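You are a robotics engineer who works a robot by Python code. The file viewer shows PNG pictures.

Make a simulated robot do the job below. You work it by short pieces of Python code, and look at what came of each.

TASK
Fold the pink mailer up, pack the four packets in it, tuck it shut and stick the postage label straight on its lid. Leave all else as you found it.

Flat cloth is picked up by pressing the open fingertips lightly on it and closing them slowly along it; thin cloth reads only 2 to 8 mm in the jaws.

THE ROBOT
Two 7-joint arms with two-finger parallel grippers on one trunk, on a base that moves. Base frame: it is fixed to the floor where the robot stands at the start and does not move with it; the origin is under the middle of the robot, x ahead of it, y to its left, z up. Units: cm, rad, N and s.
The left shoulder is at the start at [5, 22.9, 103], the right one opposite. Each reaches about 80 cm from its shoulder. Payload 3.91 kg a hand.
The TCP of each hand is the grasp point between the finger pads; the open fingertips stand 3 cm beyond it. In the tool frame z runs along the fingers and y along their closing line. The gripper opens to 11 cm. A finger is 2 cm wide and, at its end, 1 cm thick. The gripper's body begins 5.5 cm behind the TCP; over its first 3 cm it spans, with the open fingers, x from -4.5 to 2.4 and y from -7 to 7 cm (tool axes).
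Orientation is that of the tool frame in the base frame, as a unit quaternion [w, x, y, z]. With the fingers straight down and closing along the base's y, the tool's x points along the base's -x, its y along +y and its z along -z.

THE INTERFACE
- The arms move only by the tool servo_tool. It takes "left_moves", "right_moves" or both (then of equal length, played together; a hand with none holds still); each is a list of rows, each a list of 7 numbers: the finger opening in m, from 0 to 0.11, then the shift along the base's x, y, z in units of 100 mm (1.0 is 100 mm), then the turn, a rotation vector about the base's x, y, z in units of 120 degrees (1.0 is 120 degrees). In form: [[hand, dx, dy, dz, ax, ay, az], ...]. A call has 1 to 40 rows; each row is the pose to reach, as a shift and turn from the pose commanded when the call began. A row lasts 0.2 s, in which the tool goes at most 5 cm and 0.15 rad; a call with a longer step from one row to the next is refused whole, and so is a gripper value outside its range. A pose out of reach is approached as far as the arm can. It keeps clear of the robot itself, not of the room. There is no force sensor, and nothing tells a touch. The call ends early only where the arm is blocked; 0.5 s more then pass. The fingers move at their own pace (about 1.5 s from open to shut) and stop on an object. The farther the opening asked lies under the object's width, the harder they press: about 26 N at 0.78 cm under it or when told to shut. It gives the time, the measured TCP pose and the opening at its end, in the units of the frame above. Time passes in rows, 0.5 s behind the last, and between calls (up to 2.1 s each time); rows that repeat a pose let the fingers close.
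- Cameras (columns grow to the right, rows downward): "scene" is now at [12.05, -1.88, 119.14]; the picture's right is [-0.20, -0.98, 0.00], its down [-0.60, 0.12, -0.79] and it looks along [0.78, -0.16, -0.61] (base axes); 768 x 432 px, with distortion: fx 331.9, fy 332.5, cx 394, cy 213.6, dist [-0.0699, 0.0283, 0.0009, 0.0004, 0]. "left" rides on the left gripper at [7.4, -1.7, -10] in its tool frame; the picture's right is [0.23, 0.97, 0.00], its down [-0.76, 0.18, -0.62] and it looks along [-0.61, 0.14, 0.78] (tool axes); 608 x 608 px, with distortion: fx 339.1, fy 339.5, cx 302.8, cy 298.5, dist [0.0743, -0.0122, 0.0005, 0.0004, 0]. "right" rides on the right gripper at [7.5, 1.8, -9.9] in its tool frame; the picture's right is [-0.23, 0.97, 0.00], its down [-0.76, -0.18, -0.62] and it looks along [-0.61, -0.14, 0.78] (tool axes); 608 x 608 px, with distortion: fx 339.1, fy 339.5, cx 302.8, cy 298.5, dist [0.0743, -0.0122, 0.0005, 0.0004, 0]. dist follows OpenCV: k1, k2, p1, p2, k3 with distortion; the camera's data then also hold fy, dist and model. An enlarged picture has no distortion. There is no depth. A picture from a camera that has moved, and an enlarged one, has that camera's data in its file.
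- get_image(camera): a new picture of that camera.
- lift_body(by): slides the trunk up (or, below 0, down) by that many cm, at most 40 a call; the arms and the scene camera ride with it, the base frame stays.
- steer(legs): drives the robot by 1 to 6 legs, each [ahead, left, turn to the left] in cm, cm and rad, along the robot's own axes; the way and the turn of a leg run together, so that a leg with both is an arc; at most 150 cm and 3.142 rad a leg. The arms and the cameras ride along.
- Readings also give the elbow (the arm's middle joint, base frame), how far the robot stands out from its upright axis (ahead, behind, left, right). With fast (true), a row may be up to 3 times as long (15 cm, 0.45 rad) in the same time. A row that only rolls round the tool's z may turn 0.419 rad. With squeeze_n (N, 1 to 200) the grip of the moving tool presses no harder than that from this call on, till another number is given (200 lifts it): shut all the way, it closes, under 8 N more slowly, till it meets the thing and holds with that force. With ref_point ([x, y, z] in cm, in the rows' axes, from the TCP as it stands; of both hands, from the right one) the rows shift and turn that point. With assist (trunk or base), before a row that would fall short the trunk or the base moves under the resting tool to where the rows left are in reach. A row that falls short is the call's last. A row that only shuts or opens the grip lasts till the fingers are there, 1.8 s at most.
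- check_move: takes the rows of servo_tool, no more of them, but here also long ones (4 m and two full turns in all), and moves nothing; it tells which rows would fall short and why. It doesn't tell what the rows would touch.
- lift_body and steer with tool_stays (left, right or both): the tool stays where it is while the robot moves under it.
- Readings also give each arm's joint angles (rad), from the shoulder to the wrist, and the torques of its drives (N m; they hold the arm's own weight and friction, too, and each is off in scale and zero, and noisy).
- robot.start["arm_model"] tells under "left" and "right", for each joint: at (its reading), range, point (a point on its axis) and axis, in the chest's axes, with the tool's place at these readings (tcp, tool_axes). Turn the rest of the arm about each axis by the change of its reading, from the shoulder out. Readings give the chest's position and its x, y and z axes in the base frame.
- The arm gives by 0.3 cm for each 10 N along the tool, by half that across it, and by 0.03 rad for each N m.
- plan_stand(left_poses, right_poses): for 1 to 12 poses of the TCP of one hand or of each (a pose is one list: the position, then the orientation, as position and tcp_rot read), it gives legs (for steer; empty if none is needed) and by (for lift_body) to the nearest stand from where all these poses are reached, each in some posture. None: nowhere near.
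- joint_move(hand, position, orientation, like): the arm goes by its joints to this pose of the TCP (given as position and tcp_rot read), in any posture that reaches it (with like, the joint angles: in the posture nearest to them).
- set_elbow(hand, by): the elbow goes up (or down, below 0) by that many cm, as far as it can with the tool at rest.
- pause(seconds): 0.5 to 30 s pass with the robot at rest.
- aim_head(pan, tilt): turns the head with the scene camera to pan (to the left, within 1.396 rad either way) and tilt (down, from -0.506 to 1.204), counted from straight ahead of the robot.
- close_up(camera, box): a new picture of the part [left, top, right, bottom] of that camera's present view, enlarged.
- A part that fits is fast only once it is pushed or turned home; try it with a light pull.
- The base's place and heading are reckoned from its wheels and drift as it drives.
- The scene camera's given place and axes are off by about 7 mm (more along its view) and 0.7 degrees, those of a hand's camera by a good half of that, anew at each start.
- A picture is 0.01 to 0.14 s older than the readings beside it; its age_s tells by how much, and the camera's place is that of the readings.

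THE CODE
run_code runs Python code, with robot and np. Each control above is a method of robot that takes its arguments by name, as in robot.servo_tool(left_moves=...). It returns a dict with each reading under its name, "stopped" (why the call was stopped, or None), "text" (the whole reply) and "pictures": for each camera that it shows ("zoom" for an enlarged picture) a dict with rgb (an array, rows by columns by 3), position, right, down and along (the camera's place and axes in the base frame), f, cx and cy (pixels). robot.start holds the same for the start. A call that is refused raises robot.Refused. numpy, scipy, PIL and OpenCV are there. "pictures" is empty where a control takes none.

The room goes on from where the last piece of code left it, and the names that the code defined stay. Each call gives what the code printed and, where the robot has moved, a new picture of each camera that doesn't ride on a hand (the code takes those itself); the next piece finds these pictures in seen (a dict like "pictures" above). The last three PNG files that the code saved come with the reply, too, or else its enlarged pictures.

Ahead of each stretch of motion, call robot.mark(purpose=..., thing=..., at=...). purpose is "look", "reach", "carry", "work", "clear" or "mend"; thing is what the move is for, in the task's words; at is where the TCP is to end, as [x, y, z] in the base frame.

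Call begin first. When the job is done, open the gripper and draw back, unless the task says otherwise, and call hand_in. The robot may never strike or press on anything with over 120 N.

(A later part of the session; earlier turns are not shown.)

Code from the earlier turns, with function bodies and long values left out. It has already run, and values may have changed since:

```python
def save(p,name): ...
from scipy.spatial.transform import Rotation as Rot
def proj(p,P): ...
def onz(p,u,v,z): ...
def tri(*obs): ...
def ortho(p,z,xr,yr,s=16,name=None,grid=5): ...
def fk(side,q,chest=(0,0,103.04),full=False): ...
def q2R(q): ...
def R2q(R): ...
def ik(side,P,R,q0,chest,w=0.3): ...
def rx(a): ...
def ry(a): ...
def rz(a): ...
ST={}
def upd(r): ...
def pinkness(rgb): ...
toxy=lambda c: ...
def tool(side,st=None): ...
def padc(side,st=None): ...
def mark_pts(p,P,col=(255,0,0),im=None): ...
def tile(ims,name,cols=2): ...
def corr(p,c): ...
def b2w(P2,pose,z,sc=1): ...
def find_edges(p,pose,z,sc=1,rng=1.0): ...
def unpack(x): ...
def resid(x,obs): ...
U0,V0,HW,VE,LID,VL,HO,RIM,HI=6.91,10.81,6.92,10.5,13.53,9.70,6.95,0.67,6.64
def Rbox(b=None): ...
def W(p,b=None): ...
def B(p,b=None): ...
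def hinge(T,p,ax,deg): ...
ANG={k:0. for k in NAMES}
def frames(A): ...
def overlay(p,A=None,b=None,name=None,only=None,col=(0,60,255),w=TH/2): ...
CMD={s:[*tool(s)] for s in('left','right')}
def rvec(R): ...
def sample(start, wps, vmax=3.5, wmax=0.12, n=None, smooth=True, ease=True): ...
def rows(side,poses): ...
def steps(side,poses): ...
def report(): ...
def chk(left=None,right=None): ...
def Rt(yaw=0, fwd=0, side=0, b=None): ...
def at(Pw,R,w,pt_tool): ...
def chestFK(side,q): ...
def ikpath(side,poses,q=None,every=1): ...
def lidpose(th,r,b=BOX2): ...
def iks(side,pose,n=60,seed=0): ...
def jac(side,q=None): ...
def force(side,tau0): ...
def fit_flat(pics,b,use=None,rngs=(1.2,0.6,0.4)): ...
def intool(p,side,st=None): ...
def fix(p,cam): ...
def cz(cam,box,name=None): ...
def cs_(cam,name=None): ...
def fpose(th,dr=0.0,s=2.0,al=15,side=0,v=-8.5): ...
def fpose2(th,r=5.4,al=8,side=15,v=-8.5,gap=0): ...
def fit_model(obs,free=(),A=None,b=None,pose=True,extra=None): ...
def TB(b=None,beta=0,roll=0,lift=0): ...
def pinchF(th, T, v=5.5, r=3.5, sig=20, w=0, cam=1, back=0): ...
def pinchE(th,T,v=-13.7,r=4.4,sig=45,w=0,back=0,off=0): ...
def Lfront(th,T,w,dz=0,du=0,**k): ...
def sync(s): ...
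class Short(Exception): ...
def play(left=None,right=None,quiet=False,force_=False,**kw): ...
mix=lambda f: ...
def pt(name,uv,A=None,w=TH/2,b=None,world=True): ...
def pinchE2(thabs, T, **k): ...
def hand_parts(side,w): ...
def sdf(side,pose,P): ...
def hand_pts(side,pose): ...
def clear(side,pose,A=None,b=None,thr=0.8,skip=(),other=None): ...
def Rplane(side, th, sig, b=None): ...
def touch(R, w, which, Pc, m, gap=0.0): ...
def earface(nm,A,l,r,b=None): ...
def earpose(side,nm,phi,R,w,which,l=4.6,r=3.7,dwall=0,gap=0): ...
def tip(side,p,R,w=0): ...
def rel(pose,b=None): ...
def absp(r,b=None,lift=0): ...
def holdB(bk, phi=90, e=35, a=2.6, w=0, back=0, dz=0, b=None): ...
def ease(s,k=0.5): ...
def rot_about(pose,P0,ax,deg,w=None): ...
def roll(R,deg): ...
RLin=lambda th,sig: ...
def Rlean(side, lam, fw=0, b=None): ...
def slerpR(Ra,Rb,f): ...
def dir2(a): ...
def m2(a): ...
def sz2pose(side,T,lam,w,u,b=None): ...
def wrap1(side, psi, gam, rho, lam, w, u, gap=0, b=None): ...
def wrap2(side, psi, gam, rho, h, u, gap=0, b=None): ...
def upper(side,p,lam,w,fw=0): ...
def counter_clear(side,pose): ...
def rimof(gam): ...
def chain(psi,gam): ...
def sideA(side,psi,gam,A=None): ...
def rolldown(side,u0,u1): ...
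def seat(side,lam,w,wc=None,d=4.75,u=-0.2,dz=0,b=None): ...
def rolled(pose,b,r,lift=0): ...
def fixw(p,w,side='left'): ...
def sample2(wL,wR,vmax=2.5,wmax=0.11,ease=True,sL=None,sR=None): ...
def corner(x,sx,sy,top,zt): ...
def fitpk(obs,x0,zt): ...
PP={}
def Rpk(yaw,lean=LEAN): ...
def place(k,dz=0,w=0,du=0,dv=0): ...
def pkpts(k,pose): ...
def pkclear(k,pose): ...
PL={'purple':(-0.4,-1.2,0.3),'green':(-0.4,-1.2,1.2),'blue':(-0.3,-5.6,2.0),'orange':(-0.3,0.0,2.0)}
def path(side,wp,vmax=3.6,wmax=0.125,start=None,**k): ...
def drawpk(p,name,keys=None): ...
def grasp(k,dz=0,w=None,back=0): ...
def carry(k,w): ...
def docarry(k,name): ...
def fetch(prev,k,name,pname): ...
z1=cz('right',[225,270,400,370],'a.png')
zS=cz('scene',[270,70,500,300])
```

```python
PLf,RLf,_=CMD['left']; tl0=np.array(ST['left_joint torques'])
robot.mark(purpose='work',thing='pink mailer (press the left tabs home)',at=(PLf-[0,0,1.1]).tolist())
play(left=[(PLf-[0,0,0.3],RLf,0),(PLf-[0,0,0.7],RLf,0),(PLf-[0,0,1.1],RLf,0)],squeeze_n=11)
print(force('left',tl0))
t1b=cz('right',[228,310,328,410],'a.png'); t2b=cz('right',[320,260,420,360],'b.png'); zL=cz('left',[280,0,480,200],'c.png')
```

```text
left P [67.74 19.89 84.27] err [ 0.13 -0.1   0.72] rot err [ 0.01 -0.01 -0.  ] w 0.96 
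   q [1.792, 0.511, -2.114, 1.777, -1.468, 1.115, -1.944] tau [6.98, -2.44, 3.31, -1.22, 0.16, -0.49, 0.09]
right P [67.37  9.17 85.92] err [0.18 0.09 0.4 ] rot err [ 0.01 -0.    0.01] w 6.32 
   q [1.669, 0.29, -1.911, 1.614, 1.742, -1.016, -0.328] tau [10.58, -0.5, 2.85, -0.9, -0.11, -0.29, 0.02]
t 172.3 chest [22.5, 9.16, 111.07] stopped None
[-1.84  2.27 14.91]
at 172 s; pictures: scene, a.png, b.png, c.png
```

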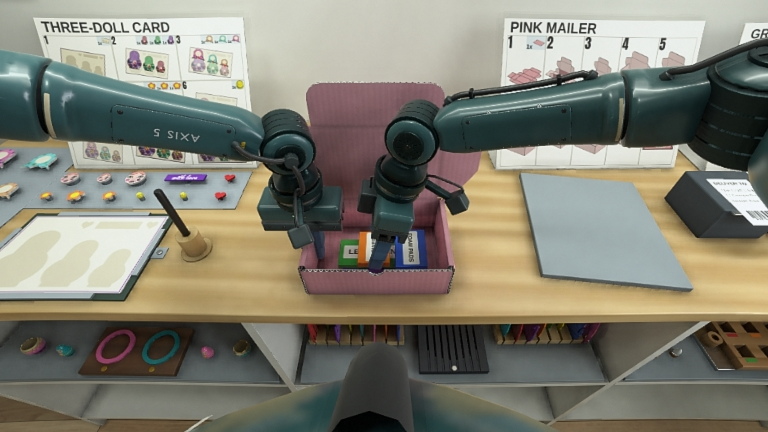

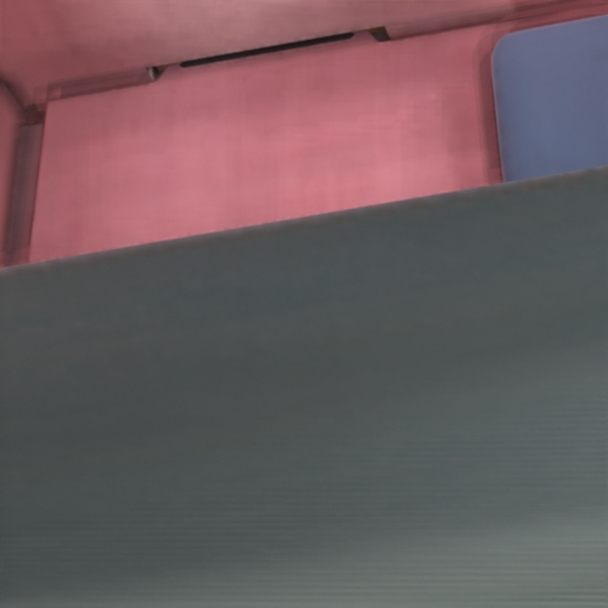

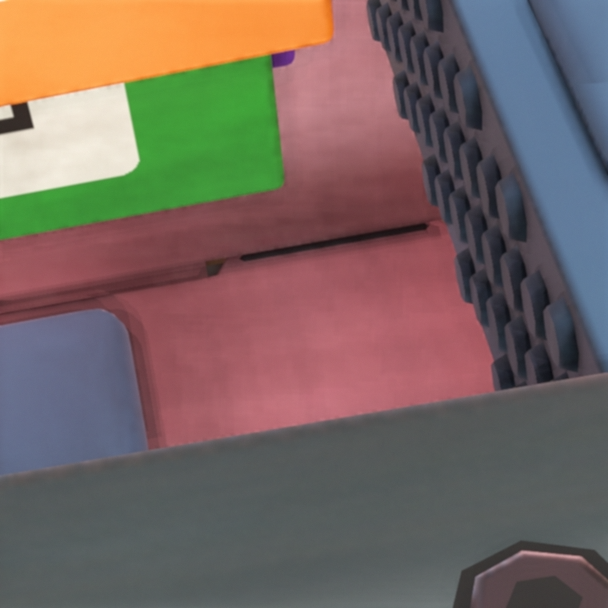

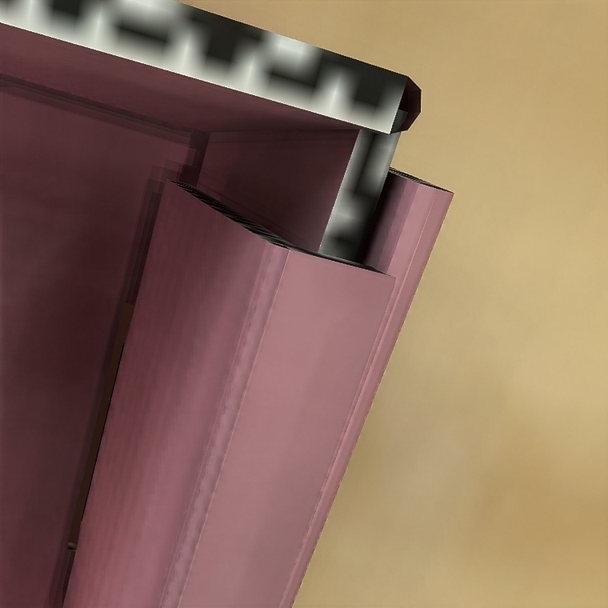

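```python
def LF(A=None,b=None):
    A=A or ANG; o,a,c,nn=[pt('lid',[uv],A,w,b)[0] for uv,w in(((13.83,0),0.15),((14.83,0),0.15),((13.83,1),0.15),((13.83,0),1.15))]
    return o,a-o,c-o,nn-o
def lp(s_,v,n,A=None,b=None):
    o,es,ev,en=LF(A,b); return o+s_*es+v*ev+n*en
def tolid(P,A=None,b=None):
    o,es,ev,en=LF(A,b); return (P-o)@np.c_[es,ev,en]
def Rl(lam,A=None,b=None,tilt=0):
    o,es,ev,en=LF(A,b); l=np.radians(lam); z=-np.cos(l)*es+np.sin(l)*ev; x=-np.sin(l)*es-np.cos(l)*ev
    return Rot.from_rotvec(ev*np.radians(tilt)).as_matrix()@np.c_[x,np.cross(z,x),z]
def flap(side,phi,sc,d,lam=60,w=4.3,gap=0,rear=None,A=None,b=None):
    # front finger against the flap's outer face; rear: place of the rear pad behind the lid (then w follows)
    o,es,ev,en=LF(A,b); sg=1 if side=='left' else -1; f=np.radians(phi); e=sg*np.cos(f)*ev+np.sin(f)*en; m=sg*np.sin(f)*ev-np.cos(f)*en
    R=Rl(-sg*lam,A,b); Pc=o+sc*es+sg*VL*ev+d*e+0.15*m; p=touch(R,w,'+',Pc,m,gap)
    if rear is not None:
        fp=tolid(p[0],A,b)[2]+w/2; w2=fp-rear; p=(p[0]+en*(w-w2)/2,R,w2)
    return p
print(Rl(14).round(2),CMD['right'][1].round(2))
tabF=[(0,3.6,4.5,0.5),(14,3.6,4.45,0),(30,3.6,4.4,0),(47,3.6,4.3,0),(64,3.6,4.2,0),(81,3.6,4.1,0),(98,3.6,4.0,0)]
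wr=[flap('right',ph,sc,d,gap=g) for ph,sc,d,g in tabF]; phs=[t[0] for t in tabF]
for ph,d in((114,3.8),(128,3.65),(141,3.55),(153,3.5),(164,3.45),(175,3.4)): wr.append(flap('right',ph,3.6,d,rear=-0.2)); phs.append(ph)
for ph,p in zip(phs,wr): print(ph,round(p[2],2),tolid(p[0]+p[1]@[-1,p[2]/2+(1 if ph<90 else 0),3]).round(2),clear('right',p,dict(ANG,fR=ph),other=CMD['left']))
print(steps('right',wr[:1]),[np.linalg.norm(a[0]-b[0]).round(1) for a,b in zip(wr[:-1],wr[1:])])
ikpath('right',wr,every=4)
```

```text
[[-0.03 -1.   -0.01]
 [-0.97  0.03  0.24]
 [-0.24  0.02 -0.97]] [[-0.03 -1.    0.01]
 [-0.97  0.03  0.24]
 [-0.24  0.   -0.97]]
0 4.3 [  4.47 -13.7   -0.65] ['fR/fin+ 0.08']
14 4.3 [  4.47 -13.7    0.84] ['fR/tip+ 0.02']
30 4.3 [  4.47 -13.43   1.98] ['fR/tip+ 0.01']
47 4.3 [  4.47 -12.76   3.06] ['fR/tip+ 0.07']
64 4.3 [  4.47 -11.78   3.92] ['fR/tip+ 0.10']
81 4.3 [  4.47 -10.55   4.44] ['fR/tip+ 0.06']
98 4.3 [ 4.47 -9.35  3.56] ['lid/tip- 0.59', 'fR/tip+ 0.01']
114 3.5 [ 4.47 -8.39  3.3 ] ['lid/tip- 0.05', 'fR/tip+ 0.01']
128 3.1 [ 4.47 -7.62  2.9 ] ['lid/tip- 0.05', 'fR/tip+ 0.01']
141 2.6 [ 4.47 -6.98  2.4 ] ['lid/tip- 0.05', 'fR/tip+ 0.02']
153 2.02 [ 4.47 -6.45  1.82] ['lid/tip- 0.05', 'fR/tip+ 0.05']
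164 1.39 [ 4.47 -6.1   1.19] ['lid/tip- 0.05', 'fR/fin- 0.05']
175 0.69 [ 4.47 -5.87  0.49] ['lid/tip- 0.05', 'fR/tip+ 0.02']
(np.float64(20.979359777016587), np.float64(0.8031097623811352)) [np.float64(1.5), np.float64(1.2), np.float64(1.3), np.float64(1.3), np.float64(1.3), np.float64(1.2), np.float64(1.0), np.float64(0.8), np.float64(0.7), np.float64(0.6), np.float64(0.5), np.float64(0.4)]
0 [ 1.25  0.72 -1.32  1.17  2.36 -1.19 -1.39] err 0.00 0.000 elbow [ 49. -34. 104.]
4 [ 1.22  0.83 -1.34  1.45  2.33 -1.05 -1.28] err 0.00 0.000 elbow [ 47. -36. 104.]
8 [ 1.23  0.77 -1.37  1.5   2.29 -0.96 -1.2 ] err 0.00 0.000 elbow [ 48. -35. 104.]
12 [ 1.25  0.71 -1.37  1.44  2.28 -0.95 -1.2 ] err 0.00 0.000 elbow [ 50. -33. 104.]
at 172 s; pictures: none, as the robot has not moved
```

```python
P,R,_=CMD['right']; wo=7.6
def tl(s_,v,n,lam,w,A=None,b=None,tilt=0): return at(lp(s_,v,n,A,b),Rl(lam,A,b,tilt),w,[0,0,3])
rel0=(P+[0,0,0.35],R,wo)
wp=[place('orange',dz=2.6,dv=-0.3,w=wo),tl(1.4,-4.0,7.2,22,wo),tl(2.9,-11.5,6.8,42,4.3),tl(3.5,-17.2,3.2,56,4.3),tl(3.6,-17.6,-1.8,60,4.3),tl(3.6,-16.2,-3.7,60,4.3),wr[0]]
pl=path('right',wp,start=rel0,vmax=3.0); print(len(pl))
for i,p in enumerate(pl): print(i,tolid(p[0]+p[1]@[0,0,3]).round(1),p[2],clear('right',p,other=CMD['left'],thr=0.9))
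chk(right=pl+wr[1:])
```

```text
13
0 [-2.7  0.2  7.4] 7.6 ['hand 2.3']
1 [-1.3 -0.2  7.4] 7.6 ['hand 3.1']
2 [ 0.2 -1.7  7.3] 7.6 []
3 [ 1.4 -4.1  7.2] 4.3 []
4 [ 2.1 -6.8  7.1] 4.3 []
5 [  2.7 -10.1   6.9] 4.3 []
6 [  3.  -13.4   6.3] 4.3 []
7 [  3.3 -16.5   4.3] 4.3 []
8 [  3.5 -17.4   1.9] 4.3 []
9 [  3.6 -17.6  -1. ] 4.3 []
10 [  3.6 -17.1  -3. ] 4.3 []
11 [  3.6 -15.7  -3.8] 4.3 ['fR/tip+ 0.58']
12 [  3.6 -14.2  -3.8] 4.3 ['fR/fin+ 0.08']
every row is in reach
at 172 s; pictures: scene
```

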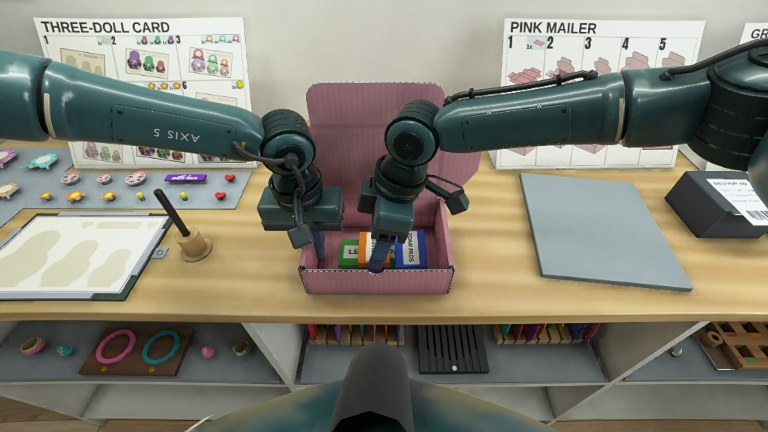

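```python
robot.mark(purpose='clear',thing='packet FLOWERS',at=rel0[0].tolist())
play(left=[(PLf-[0,0,0.4],RLf,0)],right=[rel0],quiet=True,squeeze_n=200)
play(right=[rel0],quiet=True) if ST['right_width']<7.2 else None
robot.mark(purpose='work',thing='pink mailer (fold the right lid flap in)',at=wr[-1][0].tolist())
play(right=pl+wr[1:6])
A=dict(ANG,fR=81)
zS=cz('scene',[270,70,540,300]); overlay(zS,A,name='a.png',only=['lid','tuck','fL','fR','rR']); Rn=cs_('right','b.png'); overlay(Rn,A,name='c.png',only=['lid','fR','Bk'])
```

```text
left P [67.52 19.87 84.19] err [-0.09 -0.12 -0.06] rot err [ 0.01 -0.   -0.02] w 0.92 
   q [1.792, 0.515, -2.11, 1.782, -1.464, 1.119, -1.958] tau [13.53, -1.34, 7.21, -2.45, 0.04, -0.51, 0.46]
right P [72.82 -4.45 92.03] err [-0.24 -0.12 -0.16] rot err [-0.   -0.01  0.  ] w 4.25 
   q [1.337, 0.846, -1.527, 1.506, 2.443, -0.946, -1.332] tau [12.85, -1.06, 6.61, 2.4, 0.98, -0.12, 0.1]
t 177.1 chest [22.61, 9.24, 111.05] stopped None
at 177 s; pictures: scene, a.png, b.png, c.png
```

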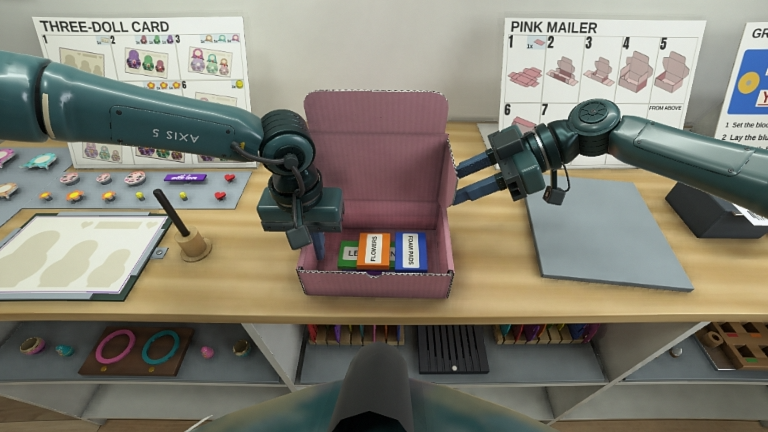

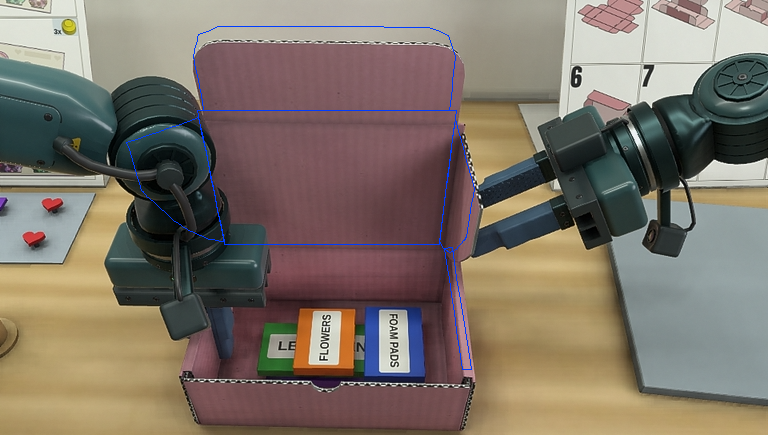

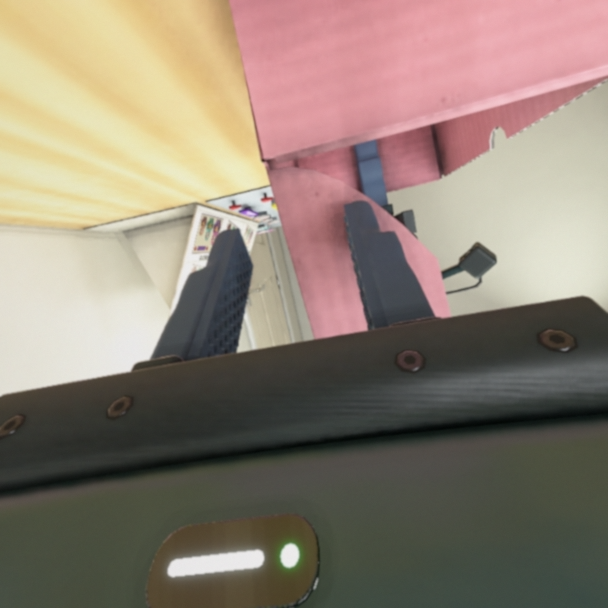

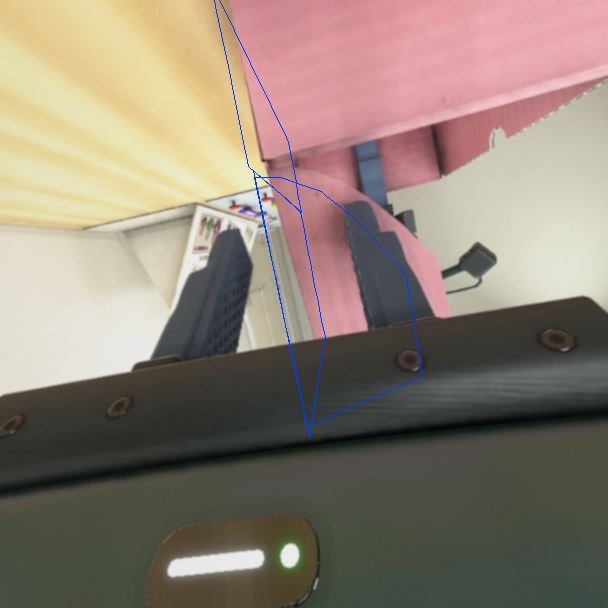

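```python
save(zS,'a.png'); zR=cz('right',[200,60,500,360],'b.png'); Ln=cs_('left','c.png')
```

```text
at 177 s; pictures: a.png, b.png, c.png
```

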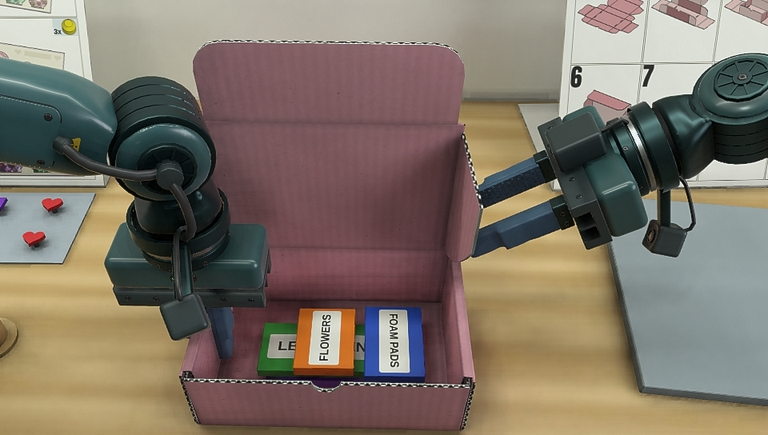

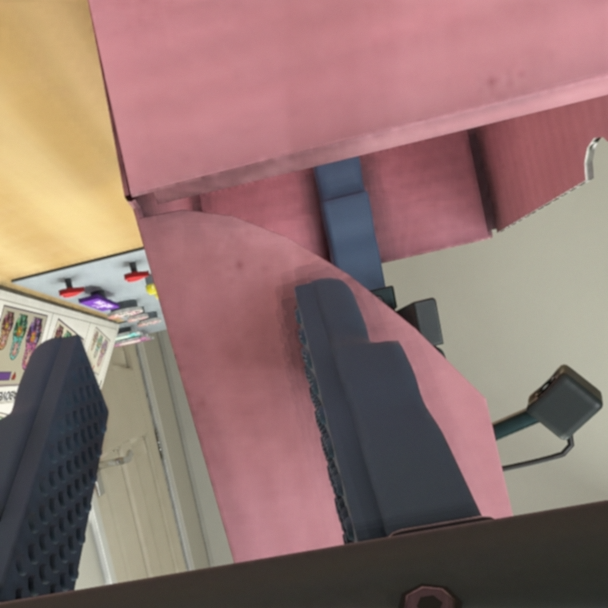

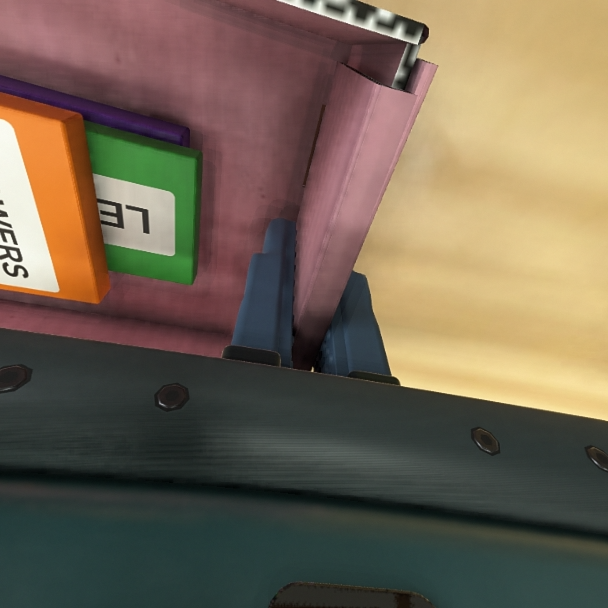

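```python
obs=[(zS,'F',(-13.83,-1.2),(341,380)),(zS,'F',(-13.83,1.2),(311,379)),(zS,'F',((-6.91,-9),(-6.91,9)),(440,430),0),(zS,'F',((-6.91,-9),(-6.91,9)),(220,425),0),(zS,'tuck',((33.67,-6),(33.67,6)),(240,41)),(zS,'tuck',((33.67,-6),(33.67,6)),(420,43)),(zS,'lid',(27.36,-9.7),(464,125)),(zS,'fR',(24.53,-15.68),(482,196)),
(zR,'oR',(7.05,-17.76),(129,197),0),(zR,'fR',(19.9,-15.68),(487,400),0),(zR,'lid',((14,-9.7),(27,-9.7)),(232,555),0.05),(zR,'lid',((14,-9.7),(27,-9.7)),(145,235),0.05),(zR,'F',(-13.83,10.5),(495,231)),(zR,'F',(-13.83,1.2),(591,180)),
(Ln,'oL',(-7.05,17.76),(437,65),0),(Ln,'F',((-13.83,2),(-13.83,10)),(330,8))]
A1,b1=fit_model(obs,['Bk','F','lid','fR'],dict(ANG,fR=75,lid=6))
overlay(zS,A1,b1,'a.png',only=['lid','tuck','fL','fR','rR','F','Bk']); overlay(zR,A1,b1,'b.png',only=['lid','fR','oR','F','Bk'],w=0)
print(tolid(padc('right'),A1,b1).round(2)); print(force('right',np.array([13.0,-1.0,6.5,1.0,0.7,0.1,0.05])))
```

```text
box [67.097, 9.369, -0.055] {'Bk': 89.4, 'F': 88.0, 'lid': 3.6, 'fR': 78.6} max res 0.62 rms 0.14
[[  2.47 -11.33  -1.66]
 [  4.2  -10.33  -1.75]
 [  2.76 -11.45   2.58]
 [  4.49 -10.44   2.48]]
[ 3.61  0.29 -1.49]
at 177 s; pictures: a.png, b.png
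```

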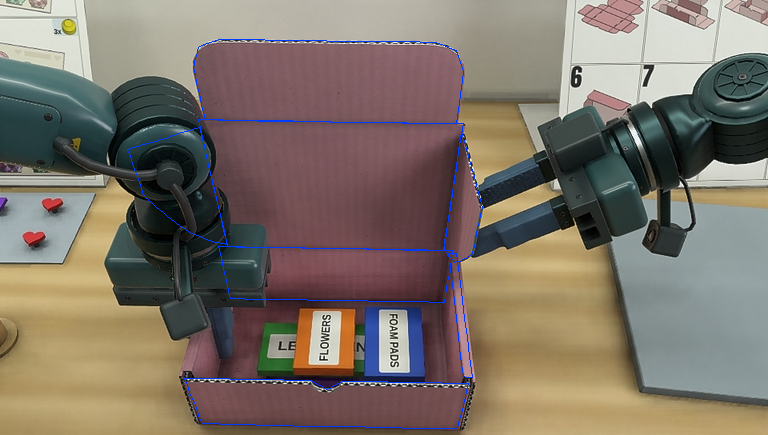

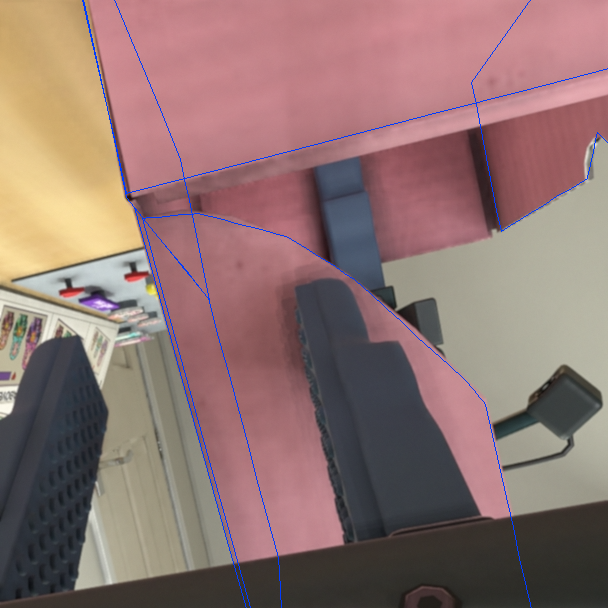

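```python
Am=dict(ANG,Bk=88.8,lid=2.0); bm=np.array([67.3,9.43,-0.04])
wr=[flap('right',98,3.5,3.55,w=4.3,A=Am,b=bm)]
for ph,d,rear in((114,3.55,-0.6),(128,3.5,-0.35),(141,3.45,-0.22),(153,3.4,-0.2),(164,3.35,-0.2),(175,3.3,-0.2)): wr.append(flap('right',ph,3.5,d,rear=rear,A=Am,b=bm))
wr.append((wr[-1][0]-0.05*LF(Am,bm)[3],wr[-1][1],0))
print([round(p[2],2) for p in wr],steps('right',wr)); print([tolid(p[0]+p[1]@[-1,p[2]/2,3],A1,b1).round(2) for p in wr])
play(right=wr+[wr[-1]])
A=dict(Am,fR=176)
zS=cz('scene',[270,70,540,300]); overlay(zS,A,bm,name='a.png',only=['lid','tuck','fL','fR','rR']); save(zS,'b.png'); Rn=cs_('right','c.png')
```

```text
[4.3, np.float64(3.67), np.float64(3.13), np.float64(2.55), np.float64(1.98), np.float64(1.36), np.float64(0.68), 0] (np.float64(1.051212076667434), np.float64(0.036310597970979804))
[array([ 4.46, -9.28,  2.52]), array([ 4.46, -8.36,  2.5 ]), array([ 4.45, -7.58,  2.22]), array([ 4.43, -6.91,  1.78]), array([ 4.41, -6.39,  1.23]), array([ 4.39, -6.03,  0.62]), array([ 4.36, -5.8 , -0.06]), array([ 4.35, -5.79, -0.45])]
left P [67.73 19.92 84.22] err [ 0.12 -0.07 -0.03] rot err [ 0.01 -0.    0.  ] w 0.91 
   q [1.792, 0.517, -2.112, 1.778, -1.461, 1.121, -1.948] tau [13.25, -2.49, 8.06, -1.76, 0.24, -0.95, 0.01]
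right P [73.75 -0.19 92.1 ] err [-0.08 -0.28  0.03] rot err [-0.01 -0.01  0.  ] w 0.75 
   q [1.339, 0.757, -1.525, 1.511, 2.377, -0.852, -1.267] tau [13.25, -1.93, 6.55, 2.2, 0.98, 0.23, 0.09]
t 184.2 chest [22.61, 9.25, 111.05] stopped None
at 184 s; pictures: scene, a.png, b.png, c.png
```

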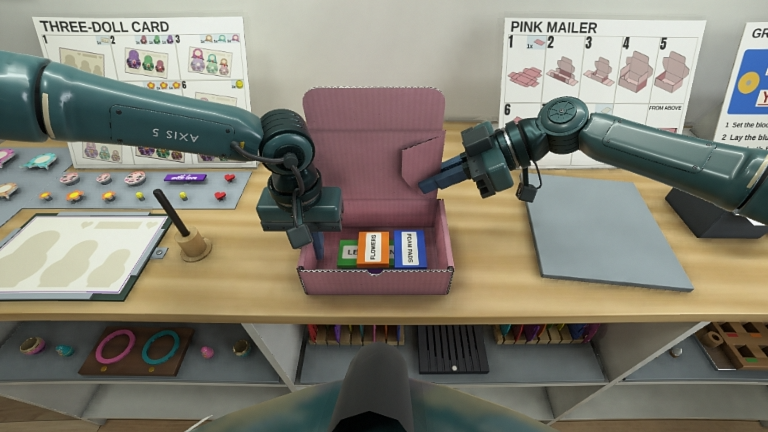

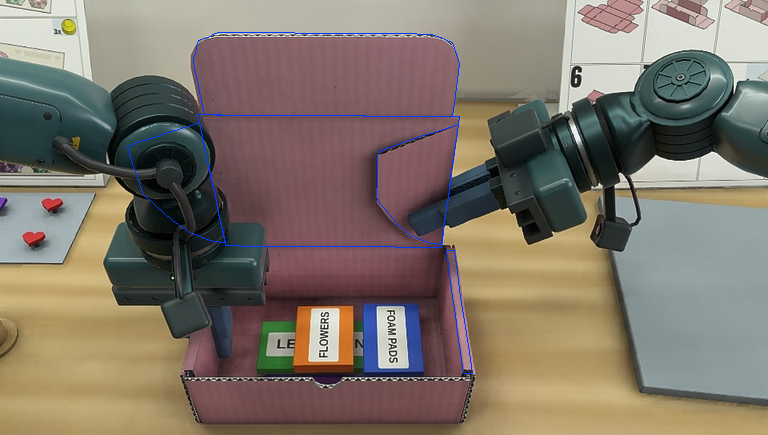

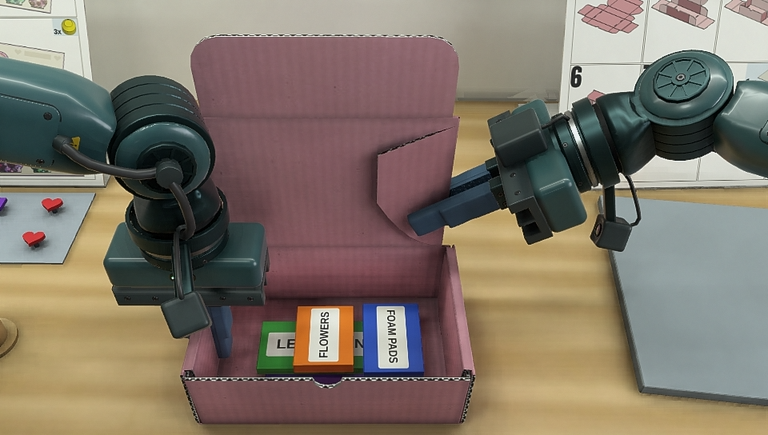

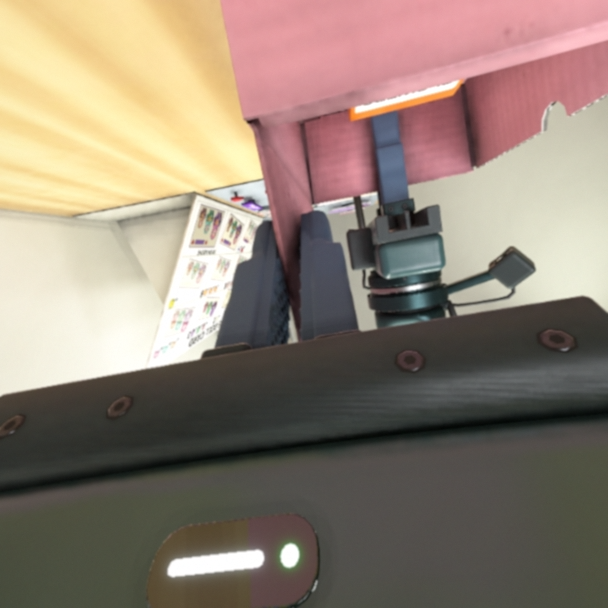

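```python
Ln=cs_('left')
obs=[(zS,'F',(-13.83,-1.2),(343,377)),(zS,'F',(-13.83,1.2),(313,377)),(zS,'F',((-6.91,-9),(-6.91,9)),(440,423),0),(zS,'F',((-6.91,-9),(-6.91,9)),(220,423),0),(zS,'tuck',((33.67,-6),(33.67,6)),(240,35)),(zS,'tuck',((33.67,-6),(33.67,6)),(420,35)),(zS,'lid',(27.36,-9.7),(459,118)),(zS,'fR',(24.53,-15.68),(378,156)),
(Rn,'oR',(7.05,-17.76),(247,121),0),(Rn,'F',(-13.83,10.5),(474,167)),(Rn,'F',(-13.83,1.2),(543,130)),(Rn,'Bk',(13.83,10.5),(311,205))]
A1,b1=fit_model(obs,['Bk','F','lid','fR'],dict(Am,fR=172),bm)
print(tolid(padc('right'),A1,b1).round(2))
BOX=b1.copy(); ANG.update(Bk=A1['Bk'],F=A1['F'],lid=A1['lid'],fR=172)
SC=6.3
tabF=[(0,4.7,0.55),(14,4.7,0),(30,4.65,0),(47,4.6,0),(64,4.5,0),(81,4.4,0),(98,4.25,0)]
wl=[flap('left',ph,SC,d,gap=g,w=4.6) for ph,d,g in tabF]; phs=[t[0] for t in tabF]
for ph,d,rear in((114,4.05,-0.35),(128,3.9,-0.25),(141,3.8,-0.2),(153,3.75,-0.2),(164,3.7,-0.2),(173,3.65,-0.2)): wl.append(flap('left',ph,SC,d,rear=rear)); phs.append(ph)
for ph,p in zip(phs,wl): print(ph,round(p[2],2),tolid(p[0]+p[1]@[1,p[2]/2+(1 if ph<90 else 0),3]).round(2),clear('left',p,dict(ANG,fL=ph),other=CMD['right']))
P,R,_=CMD['left']; rel0=(P,R,2.7); R60=Rl(-60)
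wp=[(P+[0,0,3.5],R,2.7),(P+[-0.2,0.4,7.6],slerpR(R,R60,0.06),2.7),at(lp(3.6,13.8,7.2),slerpR(R,R60,0.42),4.6,[0,0,3]),at(lp(5.6,17.8,4.6),slerpR(R,R60,0.86),4.6,[0,0,3]),tl(SC,18.4,0.2,-60,4.6),tl(SC,17.9,-3.2,-60,4.6),tl(SC,16.3,-4.0,-60,4.6),wl[0]]
pl=path('left',wp,start=rel0,vmax=3.0); print(len(pl))
for i,p in enumerate(pl): print(i,tolid(p[0]+p[1]@[0,0,3]).round(1),p[2],clear('left',p,other=CMD['right'],thr=0.8))
chk(left=pl+wl[1:]); ikpath('left',pl+wl[1:],every=4)
```

```text
box [67.498, 9.43, -0.036] {'Bk': 90.4, 'F': 87.4, 'lid': 1.2, 'fR': 171.4} max res 0.15 rms 0.06
[[ 2.66 -7.3  -0.23]
 [ 4.39 -6.29 -0.25]
 [ 2.66 -7.3   0.52]
 [ 4.39 -6.29  0.5 ]]
0 4.6 [ 7.17 13.9  -0.7 ] ['fL/fin+ 0.14']
14 4.6 [ 7.17 13.94  0.9 ] ['fL/tip+ 0.11']
30 4.6 [ 7.17 13.64  2.1 ] ['fL/tip+ 0.15']
47 4.6 [ 7.17 12.96  3.28] ['fL/tip+ 0.11']
64 4.6 [ 7.17 11.91  4.19] ['fL/tip+ 0.10']
81 4.6 [ 7.17 10.6   4.73] ['fL/tip+ 0.10']
98 4.6 [7.17 9.32 3.81] ['lid/tip- 0.64', 'fL/tip+ 0.15']
114 3.88 [7.17 8.29 3.53] ['lid/tip- 0.20', 'fL/tip+ 0.15']
128 3.35 [7.17 7.47 3.1 ] ['lid/tip- 0.10', 'fL/tip- 0.10']
141 2.75 [7.17 6.78 2.55] ['lid/fin- 0.05', 'fL/fin- 0.05']
153 2.14 [7.17 6.23 1.94] ['lid/fin- 0.05', 'fL/fin- 0.05']
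164 1.46 [7.17 5.86 1.26] ['lid/fin- 0.05', 'fL/fin- 0.05']
173 0.85 [7.17 5.66 0.65] ['lid/fin- 0.05', 'fL/fin- 0.05']
23
0 [-4.3 10.6  7.3] 2.7 ['rL/fin- 0.77', 'iL/fin- 0.77']
1 [-2.9 10.6  7.2] 2.7 ['rL/fin- 0.77', 'iL/fin- 0.77']
2 [-1.2 10.6  7.2] 2.7 ['rL/tip- 0.75', 'iL/tip- 0.75']
3 [ 1.  10.7  7.3] 2.7 []
4 [ 2.1 10.8  7.5] 4.6 []
5 [ 2.5 11.1  7.5] 4.6 []
6 [ 2.8 11.6  7.5] 4.6 []
7 [ 3.  12.2  7.5] 4.6 ['fL/motor 0.67']
8 [ 3.2 12.9  7.4] 4.6 ['fL/motor 0.42']
9 [ 3.5 13.7  7.2] 4.6 ['fL/body -0.01']
10 [ 3.9 14.4  7. ] 4.6 ['fL/body 0.32']
11 [ 4.2 15.2  6.8] 4.6 []
12 [ 4.6 16.   6.4] 4.6 []
13 [ 4.9 16.8  5.9] 4.6 []
14 [ 5.3 17.4  5.3] 4.6 ['PEN 2.8']
15 [ 5.6 17.8  4.6] 4.6 ['PEN 2.1']
16 [ 5.9 18.1  3.1] 4.6 ['PEN 1.8']
17 [ 6.2 18.4  1.1] 4.6 ['PEN 2.1']
18 [ 6.3 18.4 -0.8] 4.6 []
19 [ 6.3 18.1 -2.7] 4.6 []
20 [ 6.3 17.2 -3.7] 4.6 []
21 [ 6.3 15.8 -4. ] 4.6 ['fL/tip+ 0.57']
22 [ 6.3 14.4 -4. ] 4.6 ['fL/fin+ 0.14']
every row is in reach
0 [ 1.82  0.53 -2.09  1.79 -1.43  1.14 -1.96] err 0.00 0.000 elbow [ 56.  45. 117.]
4 [ 1.91  0.6  -2.01  1.79 -1.26  1.25 -1.96] err 0.00 0.000 elbow [ 54.  47. 119.]
8 [ 1.85  0.77 -1.97  1.7  -1.02  1.24 -1.9 ] err 0.00 0.000 elbow [ 52.  51. 117.]
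12 [ 1.76  0.96 -1.93  1.61 -0.74  1.2  -1.79] err 0.00 0.000 elbow [ 49.  56. 114.]
16 [ 1.67  1.05 -1.9   1.5  -0.48  1.12 -1.67] err 0.00 0.000 elbow [ 47.  57. 112.]
20 [ 1.6   0.87 -1.86  1.2  -0.36  1.17 -1.65] err 0.00 0.000 elbow [ 51.  54. 111.]
24 [ 1.63  0.92 -1.87  1.4  -0.39  1.03 -1.59] err 0.00 0.000 elbow [ 50.  55. 112.]
28 [ 1.65  0.93 -1.9   1.58 -0.42  0.87 -1.51] err 0.00 0.000 elbow [ 50.  55. 112.]
32 [ 1.65  0.85 -1.89  1.57 -0.42  0.82 -1.48] err 0.00 0.000 elbow [ 51.  53. 112.]
34 [ 1.64  0.82 -1.89  1.54 -0.41  0.82 -1.48] err 0.00 0.000 elbow [ 52.  52. 112.]
at 184 s; pictures: scene
```

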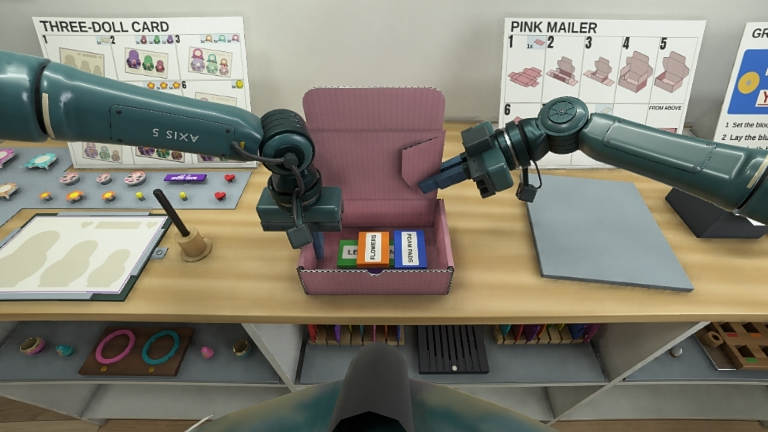

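```python
SC=7.4; LL=52
wl=[flap('left',ph,SC,d,lam=LL,gap=g,w=4.6) for ph,d,g in tabF]; phs=[t[0] for t in tabF]
for ph,d,rear in((114,4.05,-0.35),(128,3.9,-0.25),(141,3.8,-0.2),(153,3.7,-0.2),(164,3.6,-0.2),(172,3.55,-0.2)): wl.append(flap('left',ph,SC,d,lam=LL,rear=rear)); phs.append(ph)
for ph,p in zip(phs,wl): print(ph,round(p[2],2),tolid(p[0]+p[1]@[1,p[2]/2+(1 if ph<90 else 0),3]).round(2),clear('left',p,dict(ANG,fL=ph),other=CMD['right']))
R60=Rl(-LL)
wp=[(P+[0,0,3.5],R,2.7),(P+[-0.6,0.3,7.8],slerpR(R,R60,0.05),2.7),at(lp(5.2,13.4,8.7),slerpR(R,R60,0.42),4.6,[0,0,3]),at(lp(7.8,17.3,5.6),slerpR(R,R60,0.86),4.6,[0,0,3]),tl(8.3,18.1,0.2,-LL,4.6),tl(8.0,17.7,-3.2,-LL,4.6),tl(7.6,16.1,-4.1,-LL,4.6),wl[0]]
pl=path('left',wp,start=rel0,vmax=3.0,wmax=0.13); print(len(pl))
def pend(side,p):
    d=sdf(side,p,np.r_[np.linspace([70.5,41.5,80],[70.4,41.3,93.8],20)]); return round(min(v.min() for v in d.values())-0.6,1)
for i,p in enumerate(pl): print(i,tolid(p[0]+p[1]@[0,0,3]).round(1),p[2],pend('left',p),clear('left',p,other=CMD['right'],thr=0.8))
chk(left=pl+wl[1:])
```

```text
0 4.6 [ 8.19 13.78 -0.7 ] ['fL/fin+ 0.10']
14 4.6 [ 8.19 13.83  0.88] ['fL/fin+ -0.02']
30 4.6 [ 8.19 13.56  2.05] ['fL/tip+ 0.08']
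47 4.6 [ 8.19 12.91  3.22] ['fL/tip+ 0.14']
64 4.6 [ 8.19 11.89  4.14] ['fL/tip+ 0.05']
81 4.6 [ 8.19 10.6   4.72] ['fL/tip+ 0.01']
98 4.6 [8.19 9.31 3.82] ['lid/tip- 0.63', 'fL/tip+ 0.06']
114 3.92 [8.19 8.27 3.57] ['lid/tip- 0.20', 'fL/tip+ 0.14']
128 3.4 [8.19 7.43 3.15] ['lid/tip- 0.10', 'fL/tip- 0.10']
141 2.81 [8.19 6.71 2.61] ['lid/fin- 0.05', 'fL/fin- 0.05']
153 2.16 [8.19 6.18 1.96] ['lid/fin- 0.05', 'fL/fin- 0.05']
164 1.46 [8.19 5.84 1.26] ['lid/fin- 0.05', 'fL/fin- 0.05']
172 0.92 [8.19 5.67 0.72] ['lid/fin- 0.05', 'fL/tip+ 0.05']
23
0 [-4.3 10.6  7.3] 2.7 15.1 ['rL/fin- 0.77', 'iL/fin- 0.77']
1 [-3.  10.6  7.2] 2.7 15.1 ['rL/fin- 0.77', 'iL/fin- 0.77']
2 [-1.4 10.6  7.2] 2.7 15.0 ['rL/tip- 0.76', 'iL/tip- 0.76']
3 [ 0.6 10.6  7.5] 2.7 14.9 ['rL/tip- 0.78', 'iL/tip- 0.78']
4 [ 2.2 10.7  7.8] 2.7 14.8 []
5 [ 2.9 10.9  8. ] 4.6 14.3 []
6 [ 3.5 11.3  8.2] 4.6 13.6 []
7 [ 4.1 11.8  8.4] 4.6 12.7 []
8 [ 4.5 12.5  8.6] 4.6 11.7 []
9 [ 5.  13.2  8.7] 4.6 10.9 []
10 [ 5.6 13.8  8.7] 4.6 10.3 []
11 [ 6.1 14.6  8.4] 4.6 9.2 []
12 [ 6.6 15.4  8. ] 4.6 7.9 []
13 [ 7.1 16.2  7.3] 4.6 6.9 []
14 [ 7.5 16.8  6.5] 4.6 6.1 []
15 [ 7.8 17.3  5.6] 4.6 5.5 []
16 [ 8.1 17.8  3.6] 4.6 5.0 []
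17 [ 8.3 18.1  1.1] 4.6 5.0 []
18 [ 8.2 18.1 -1. ] 4.6 5.7 []
19 [ 8.1 17.8 -2.8] 4.6 6.9 []
20 [ 7.8 17.  -3.8] 4.6 7.5 ['fL/tip+ 0.75']
21 [ 7.5 15.7 -4.1] 4.6 8.2 ['fL/tip+ 0.66']
22 [ 7.4 14.4 -4. ] 4.6 8.8 ['fL/fin+ 0.10']
every row is in reach
at 184 s; pictures: scene
```

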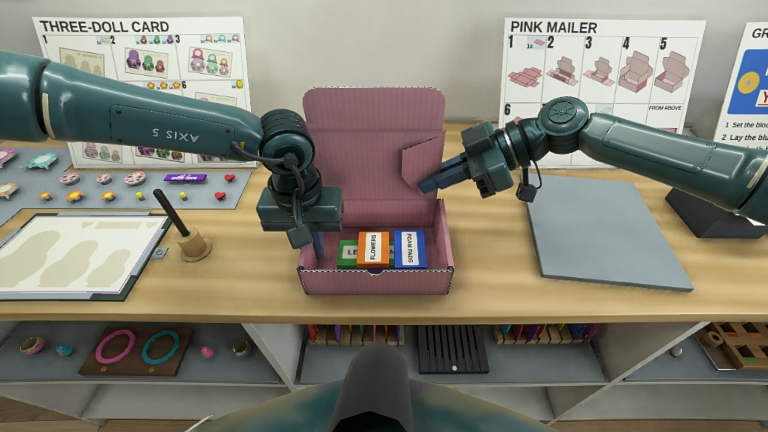

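```python
robot.mark(purpose='clear',thing='pink mailer (let go of the left wall)',at=(P+[0,0,7]).tolist())
play(left=[rel0],quiet=True)
robot.mark(purpose='work',thing='pink mailer (fold the left lid flap in)',at=wl[-1][0].tolist())
play(left=pl+wl[1:6])
A=dict(ANG,fL=81)
zS=cz('scene',[230,60,520,310]); overlay(zS,A,name='a.png',only=['lid','tuck','fL','fR','rL','F']); Ln=cs_('left','b.png'); overlay(Ln,A,name='c.png',only=['lid','fL','Bk','oL'])
```

```text
left P [73.25 22.98 96.08] err [ 0.07  0.17 -0.19] rot err [0.01 0.   0.01] w 4.56 
   q [1.761, 0.929, -1.941, 1.6, -0.572, 0.92, -1.342] tau [11.69, -3.02, 8.15, -0.09, 1.12, 0.17, -0.04]
right P [73.47 -0.02 92.1 ] err [-0.36 -0.11  0.03] rot err [ 0.   -0.    0.03] w 0.83 
   q [1.347, 0.747, -1.541, 1.494, 2.41, -0.871, -1.3] tau [14.1, -0.07, 7.5, -0.02, 0.92, 1.29, 0.39]
t 191.2 chest [22.65, 9.14, 111.33] stopped None
at 191 s; pictures: scene, a.png, b.png, c.png
```

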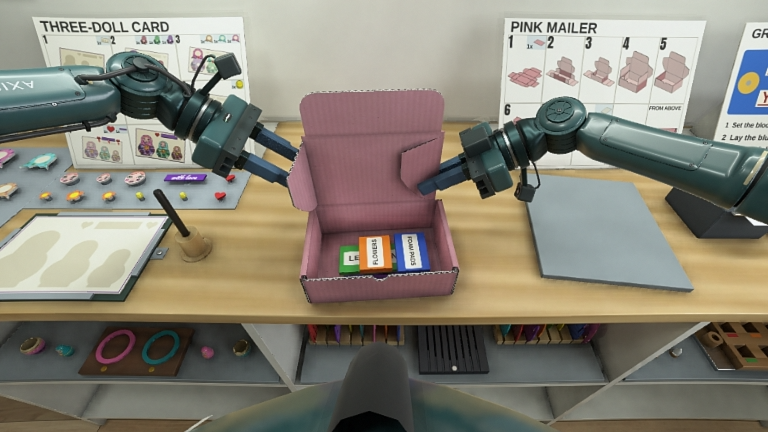

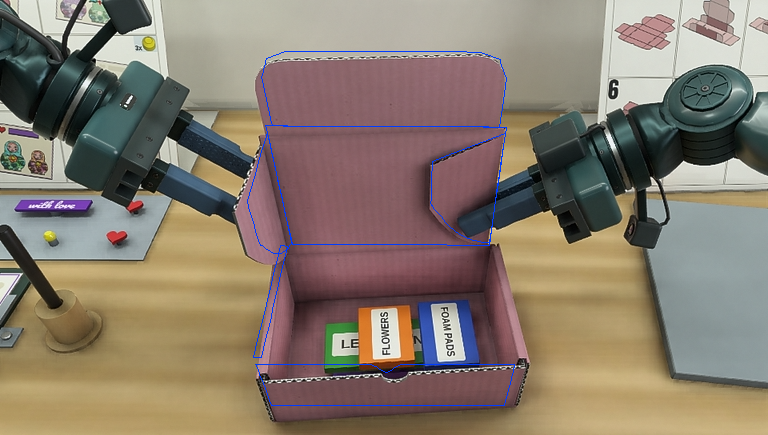

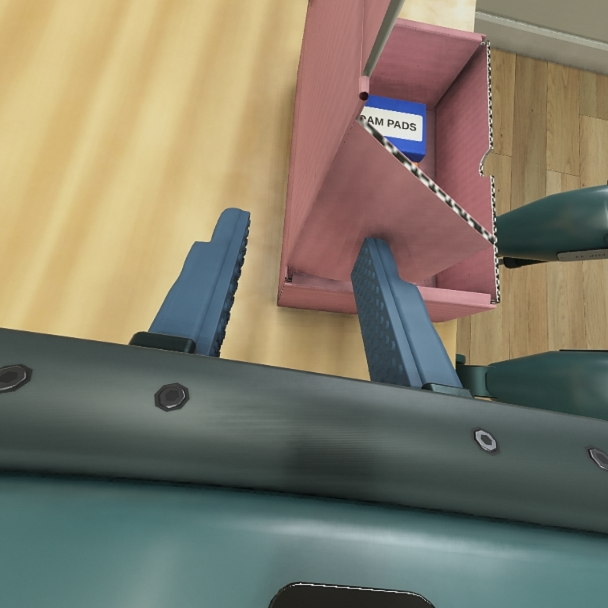

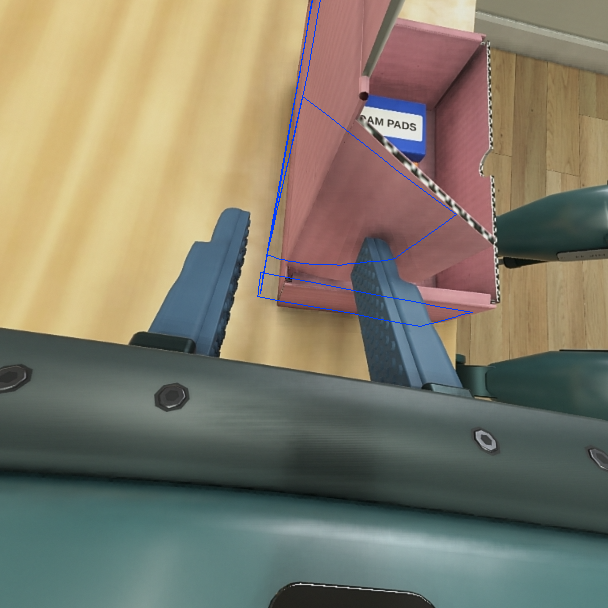

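```python
obs=[(zS,'F',(-13.83,-1.2),(411,372)),(zS,'F',(-13.83,1.2),(381,374)),(zS,'F',((-6.91,-9),(-6.91,9)),(500,407),0),(zS,'F',((-6.91,-9),(-6.91,9)),(290,420),0),(zS,'tuck',((33.67,-6),(33.67,6)),(300,59)),(zS,'tuck',((33.67,-6),(33.67,6)),(460,55)),(zS,'lid',(27.36,-9.7),(505,128)),(zS,'fL',(24.53,15.68),(234,209)),
(Ln,'oL',(7.05,17.76),(278,304),0),(Ln,'oL',(-7.05,17.76),(495,313),0),(Ln,'fL',(24.53,15.68),(497,242)),(Ln,'fL',(26.7,9.7),(360,117)),(Ln,'F',(-13.83,-10.5),(488,42)),(Ln,'F',(-13.83,1.2),(492,177))]
A1,b1=fit_model(obs,['Bk','F','lid','fL'],dict(ANG,fL=73),BOX)
print(tolid(padc('left'),A1,b1).round(2))
seq=wl[6:]+[(wl[-1][0]-0.05*LF()[3],wl[-1][1],0)]
# start the rear pad a little further forward, as the lid is
en=LF()[3]; seq=[(p[0]+en*k,p[1],p[2]) for p,k in zip(seq,(0.25,0.3,0.3,0.25,0.15,0.1,0.05,0.0))]
print([tolid(p[0]+p[1]@[1,p[2]/2,3],A1,b1).round(2) for p in seq],[round(p[2],2) for p in seq])
```

```text
box [66.838, 9.246, 0.035] {'Bk': 93.1, 'F': 86.1, 'lid': -2.2, 'fL': 72.1} max res 1.28 rms 0.22
[[ 7.96 10.39 -2.58]
 [ 6.39 11.62 -2.68]
 [ 7.91 10.68  1.97]
 [ 6.34 11.92  1.87]]
[array([8.12, 9.27, 2.53]), array([8.12, 8.22, 2.4 ]), array([8.13, 7.34, 2.04]), array([8.14, 6.59, 1.5 ]), array([8.15, 6.01, 0.79]), array([8.16, 5.61, 0.07]), array([ 8.17,  5.4 , -0.51]), array([ 8.17,  5.36, -1.07])] [4.6, np.float64(3.92), np.float64(3.4), np.float64(2.81), np.float64(2.16), np.float64(1.46), np.float64(0.92), 0]
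at 191 s; pictures: none, as the robot has not moved
```

```python
play(left=seq+[seq[-1]])
A=dict(ANG,fL=172)
zS=cz('scene',[230,60,520,310],'b.png'); overlay(zS,A,name='a.png',only=['lid','tuck','fL','fR','rL','F']); Ln=cs_('left','c.png'); Rn=cs_('right')
```

```text
left P [74.11 18.05 96.13] err [-0.1   0.21 -0.18] rot err [ 0.    0.01 -0.01] w 0.7 
   q [1.731, 0.801, -1.909, 1.56, -0.578, 0.86, -1.29] tau [12.26, -3.2, 8.57, -0.94, 0.99, -0.72, -0.01]
right P [73.72 -0.21 92.03] err [-0.11 -0.3  -0.04] rot err [ 0.   -0.01  0.01] w 0.63 
   q [1.347, 0.754, -1.541, 1.499, 2.407, -0.86, -1.295] tau [14.11, -1.13, 7.03, 1.82, 0.96, 0.67, 0.22]
t 193.2 chest [22.65, 9.14, 111.33] stopped None
at 193 s; pictures: scene, b.png, a.png, c.png
```

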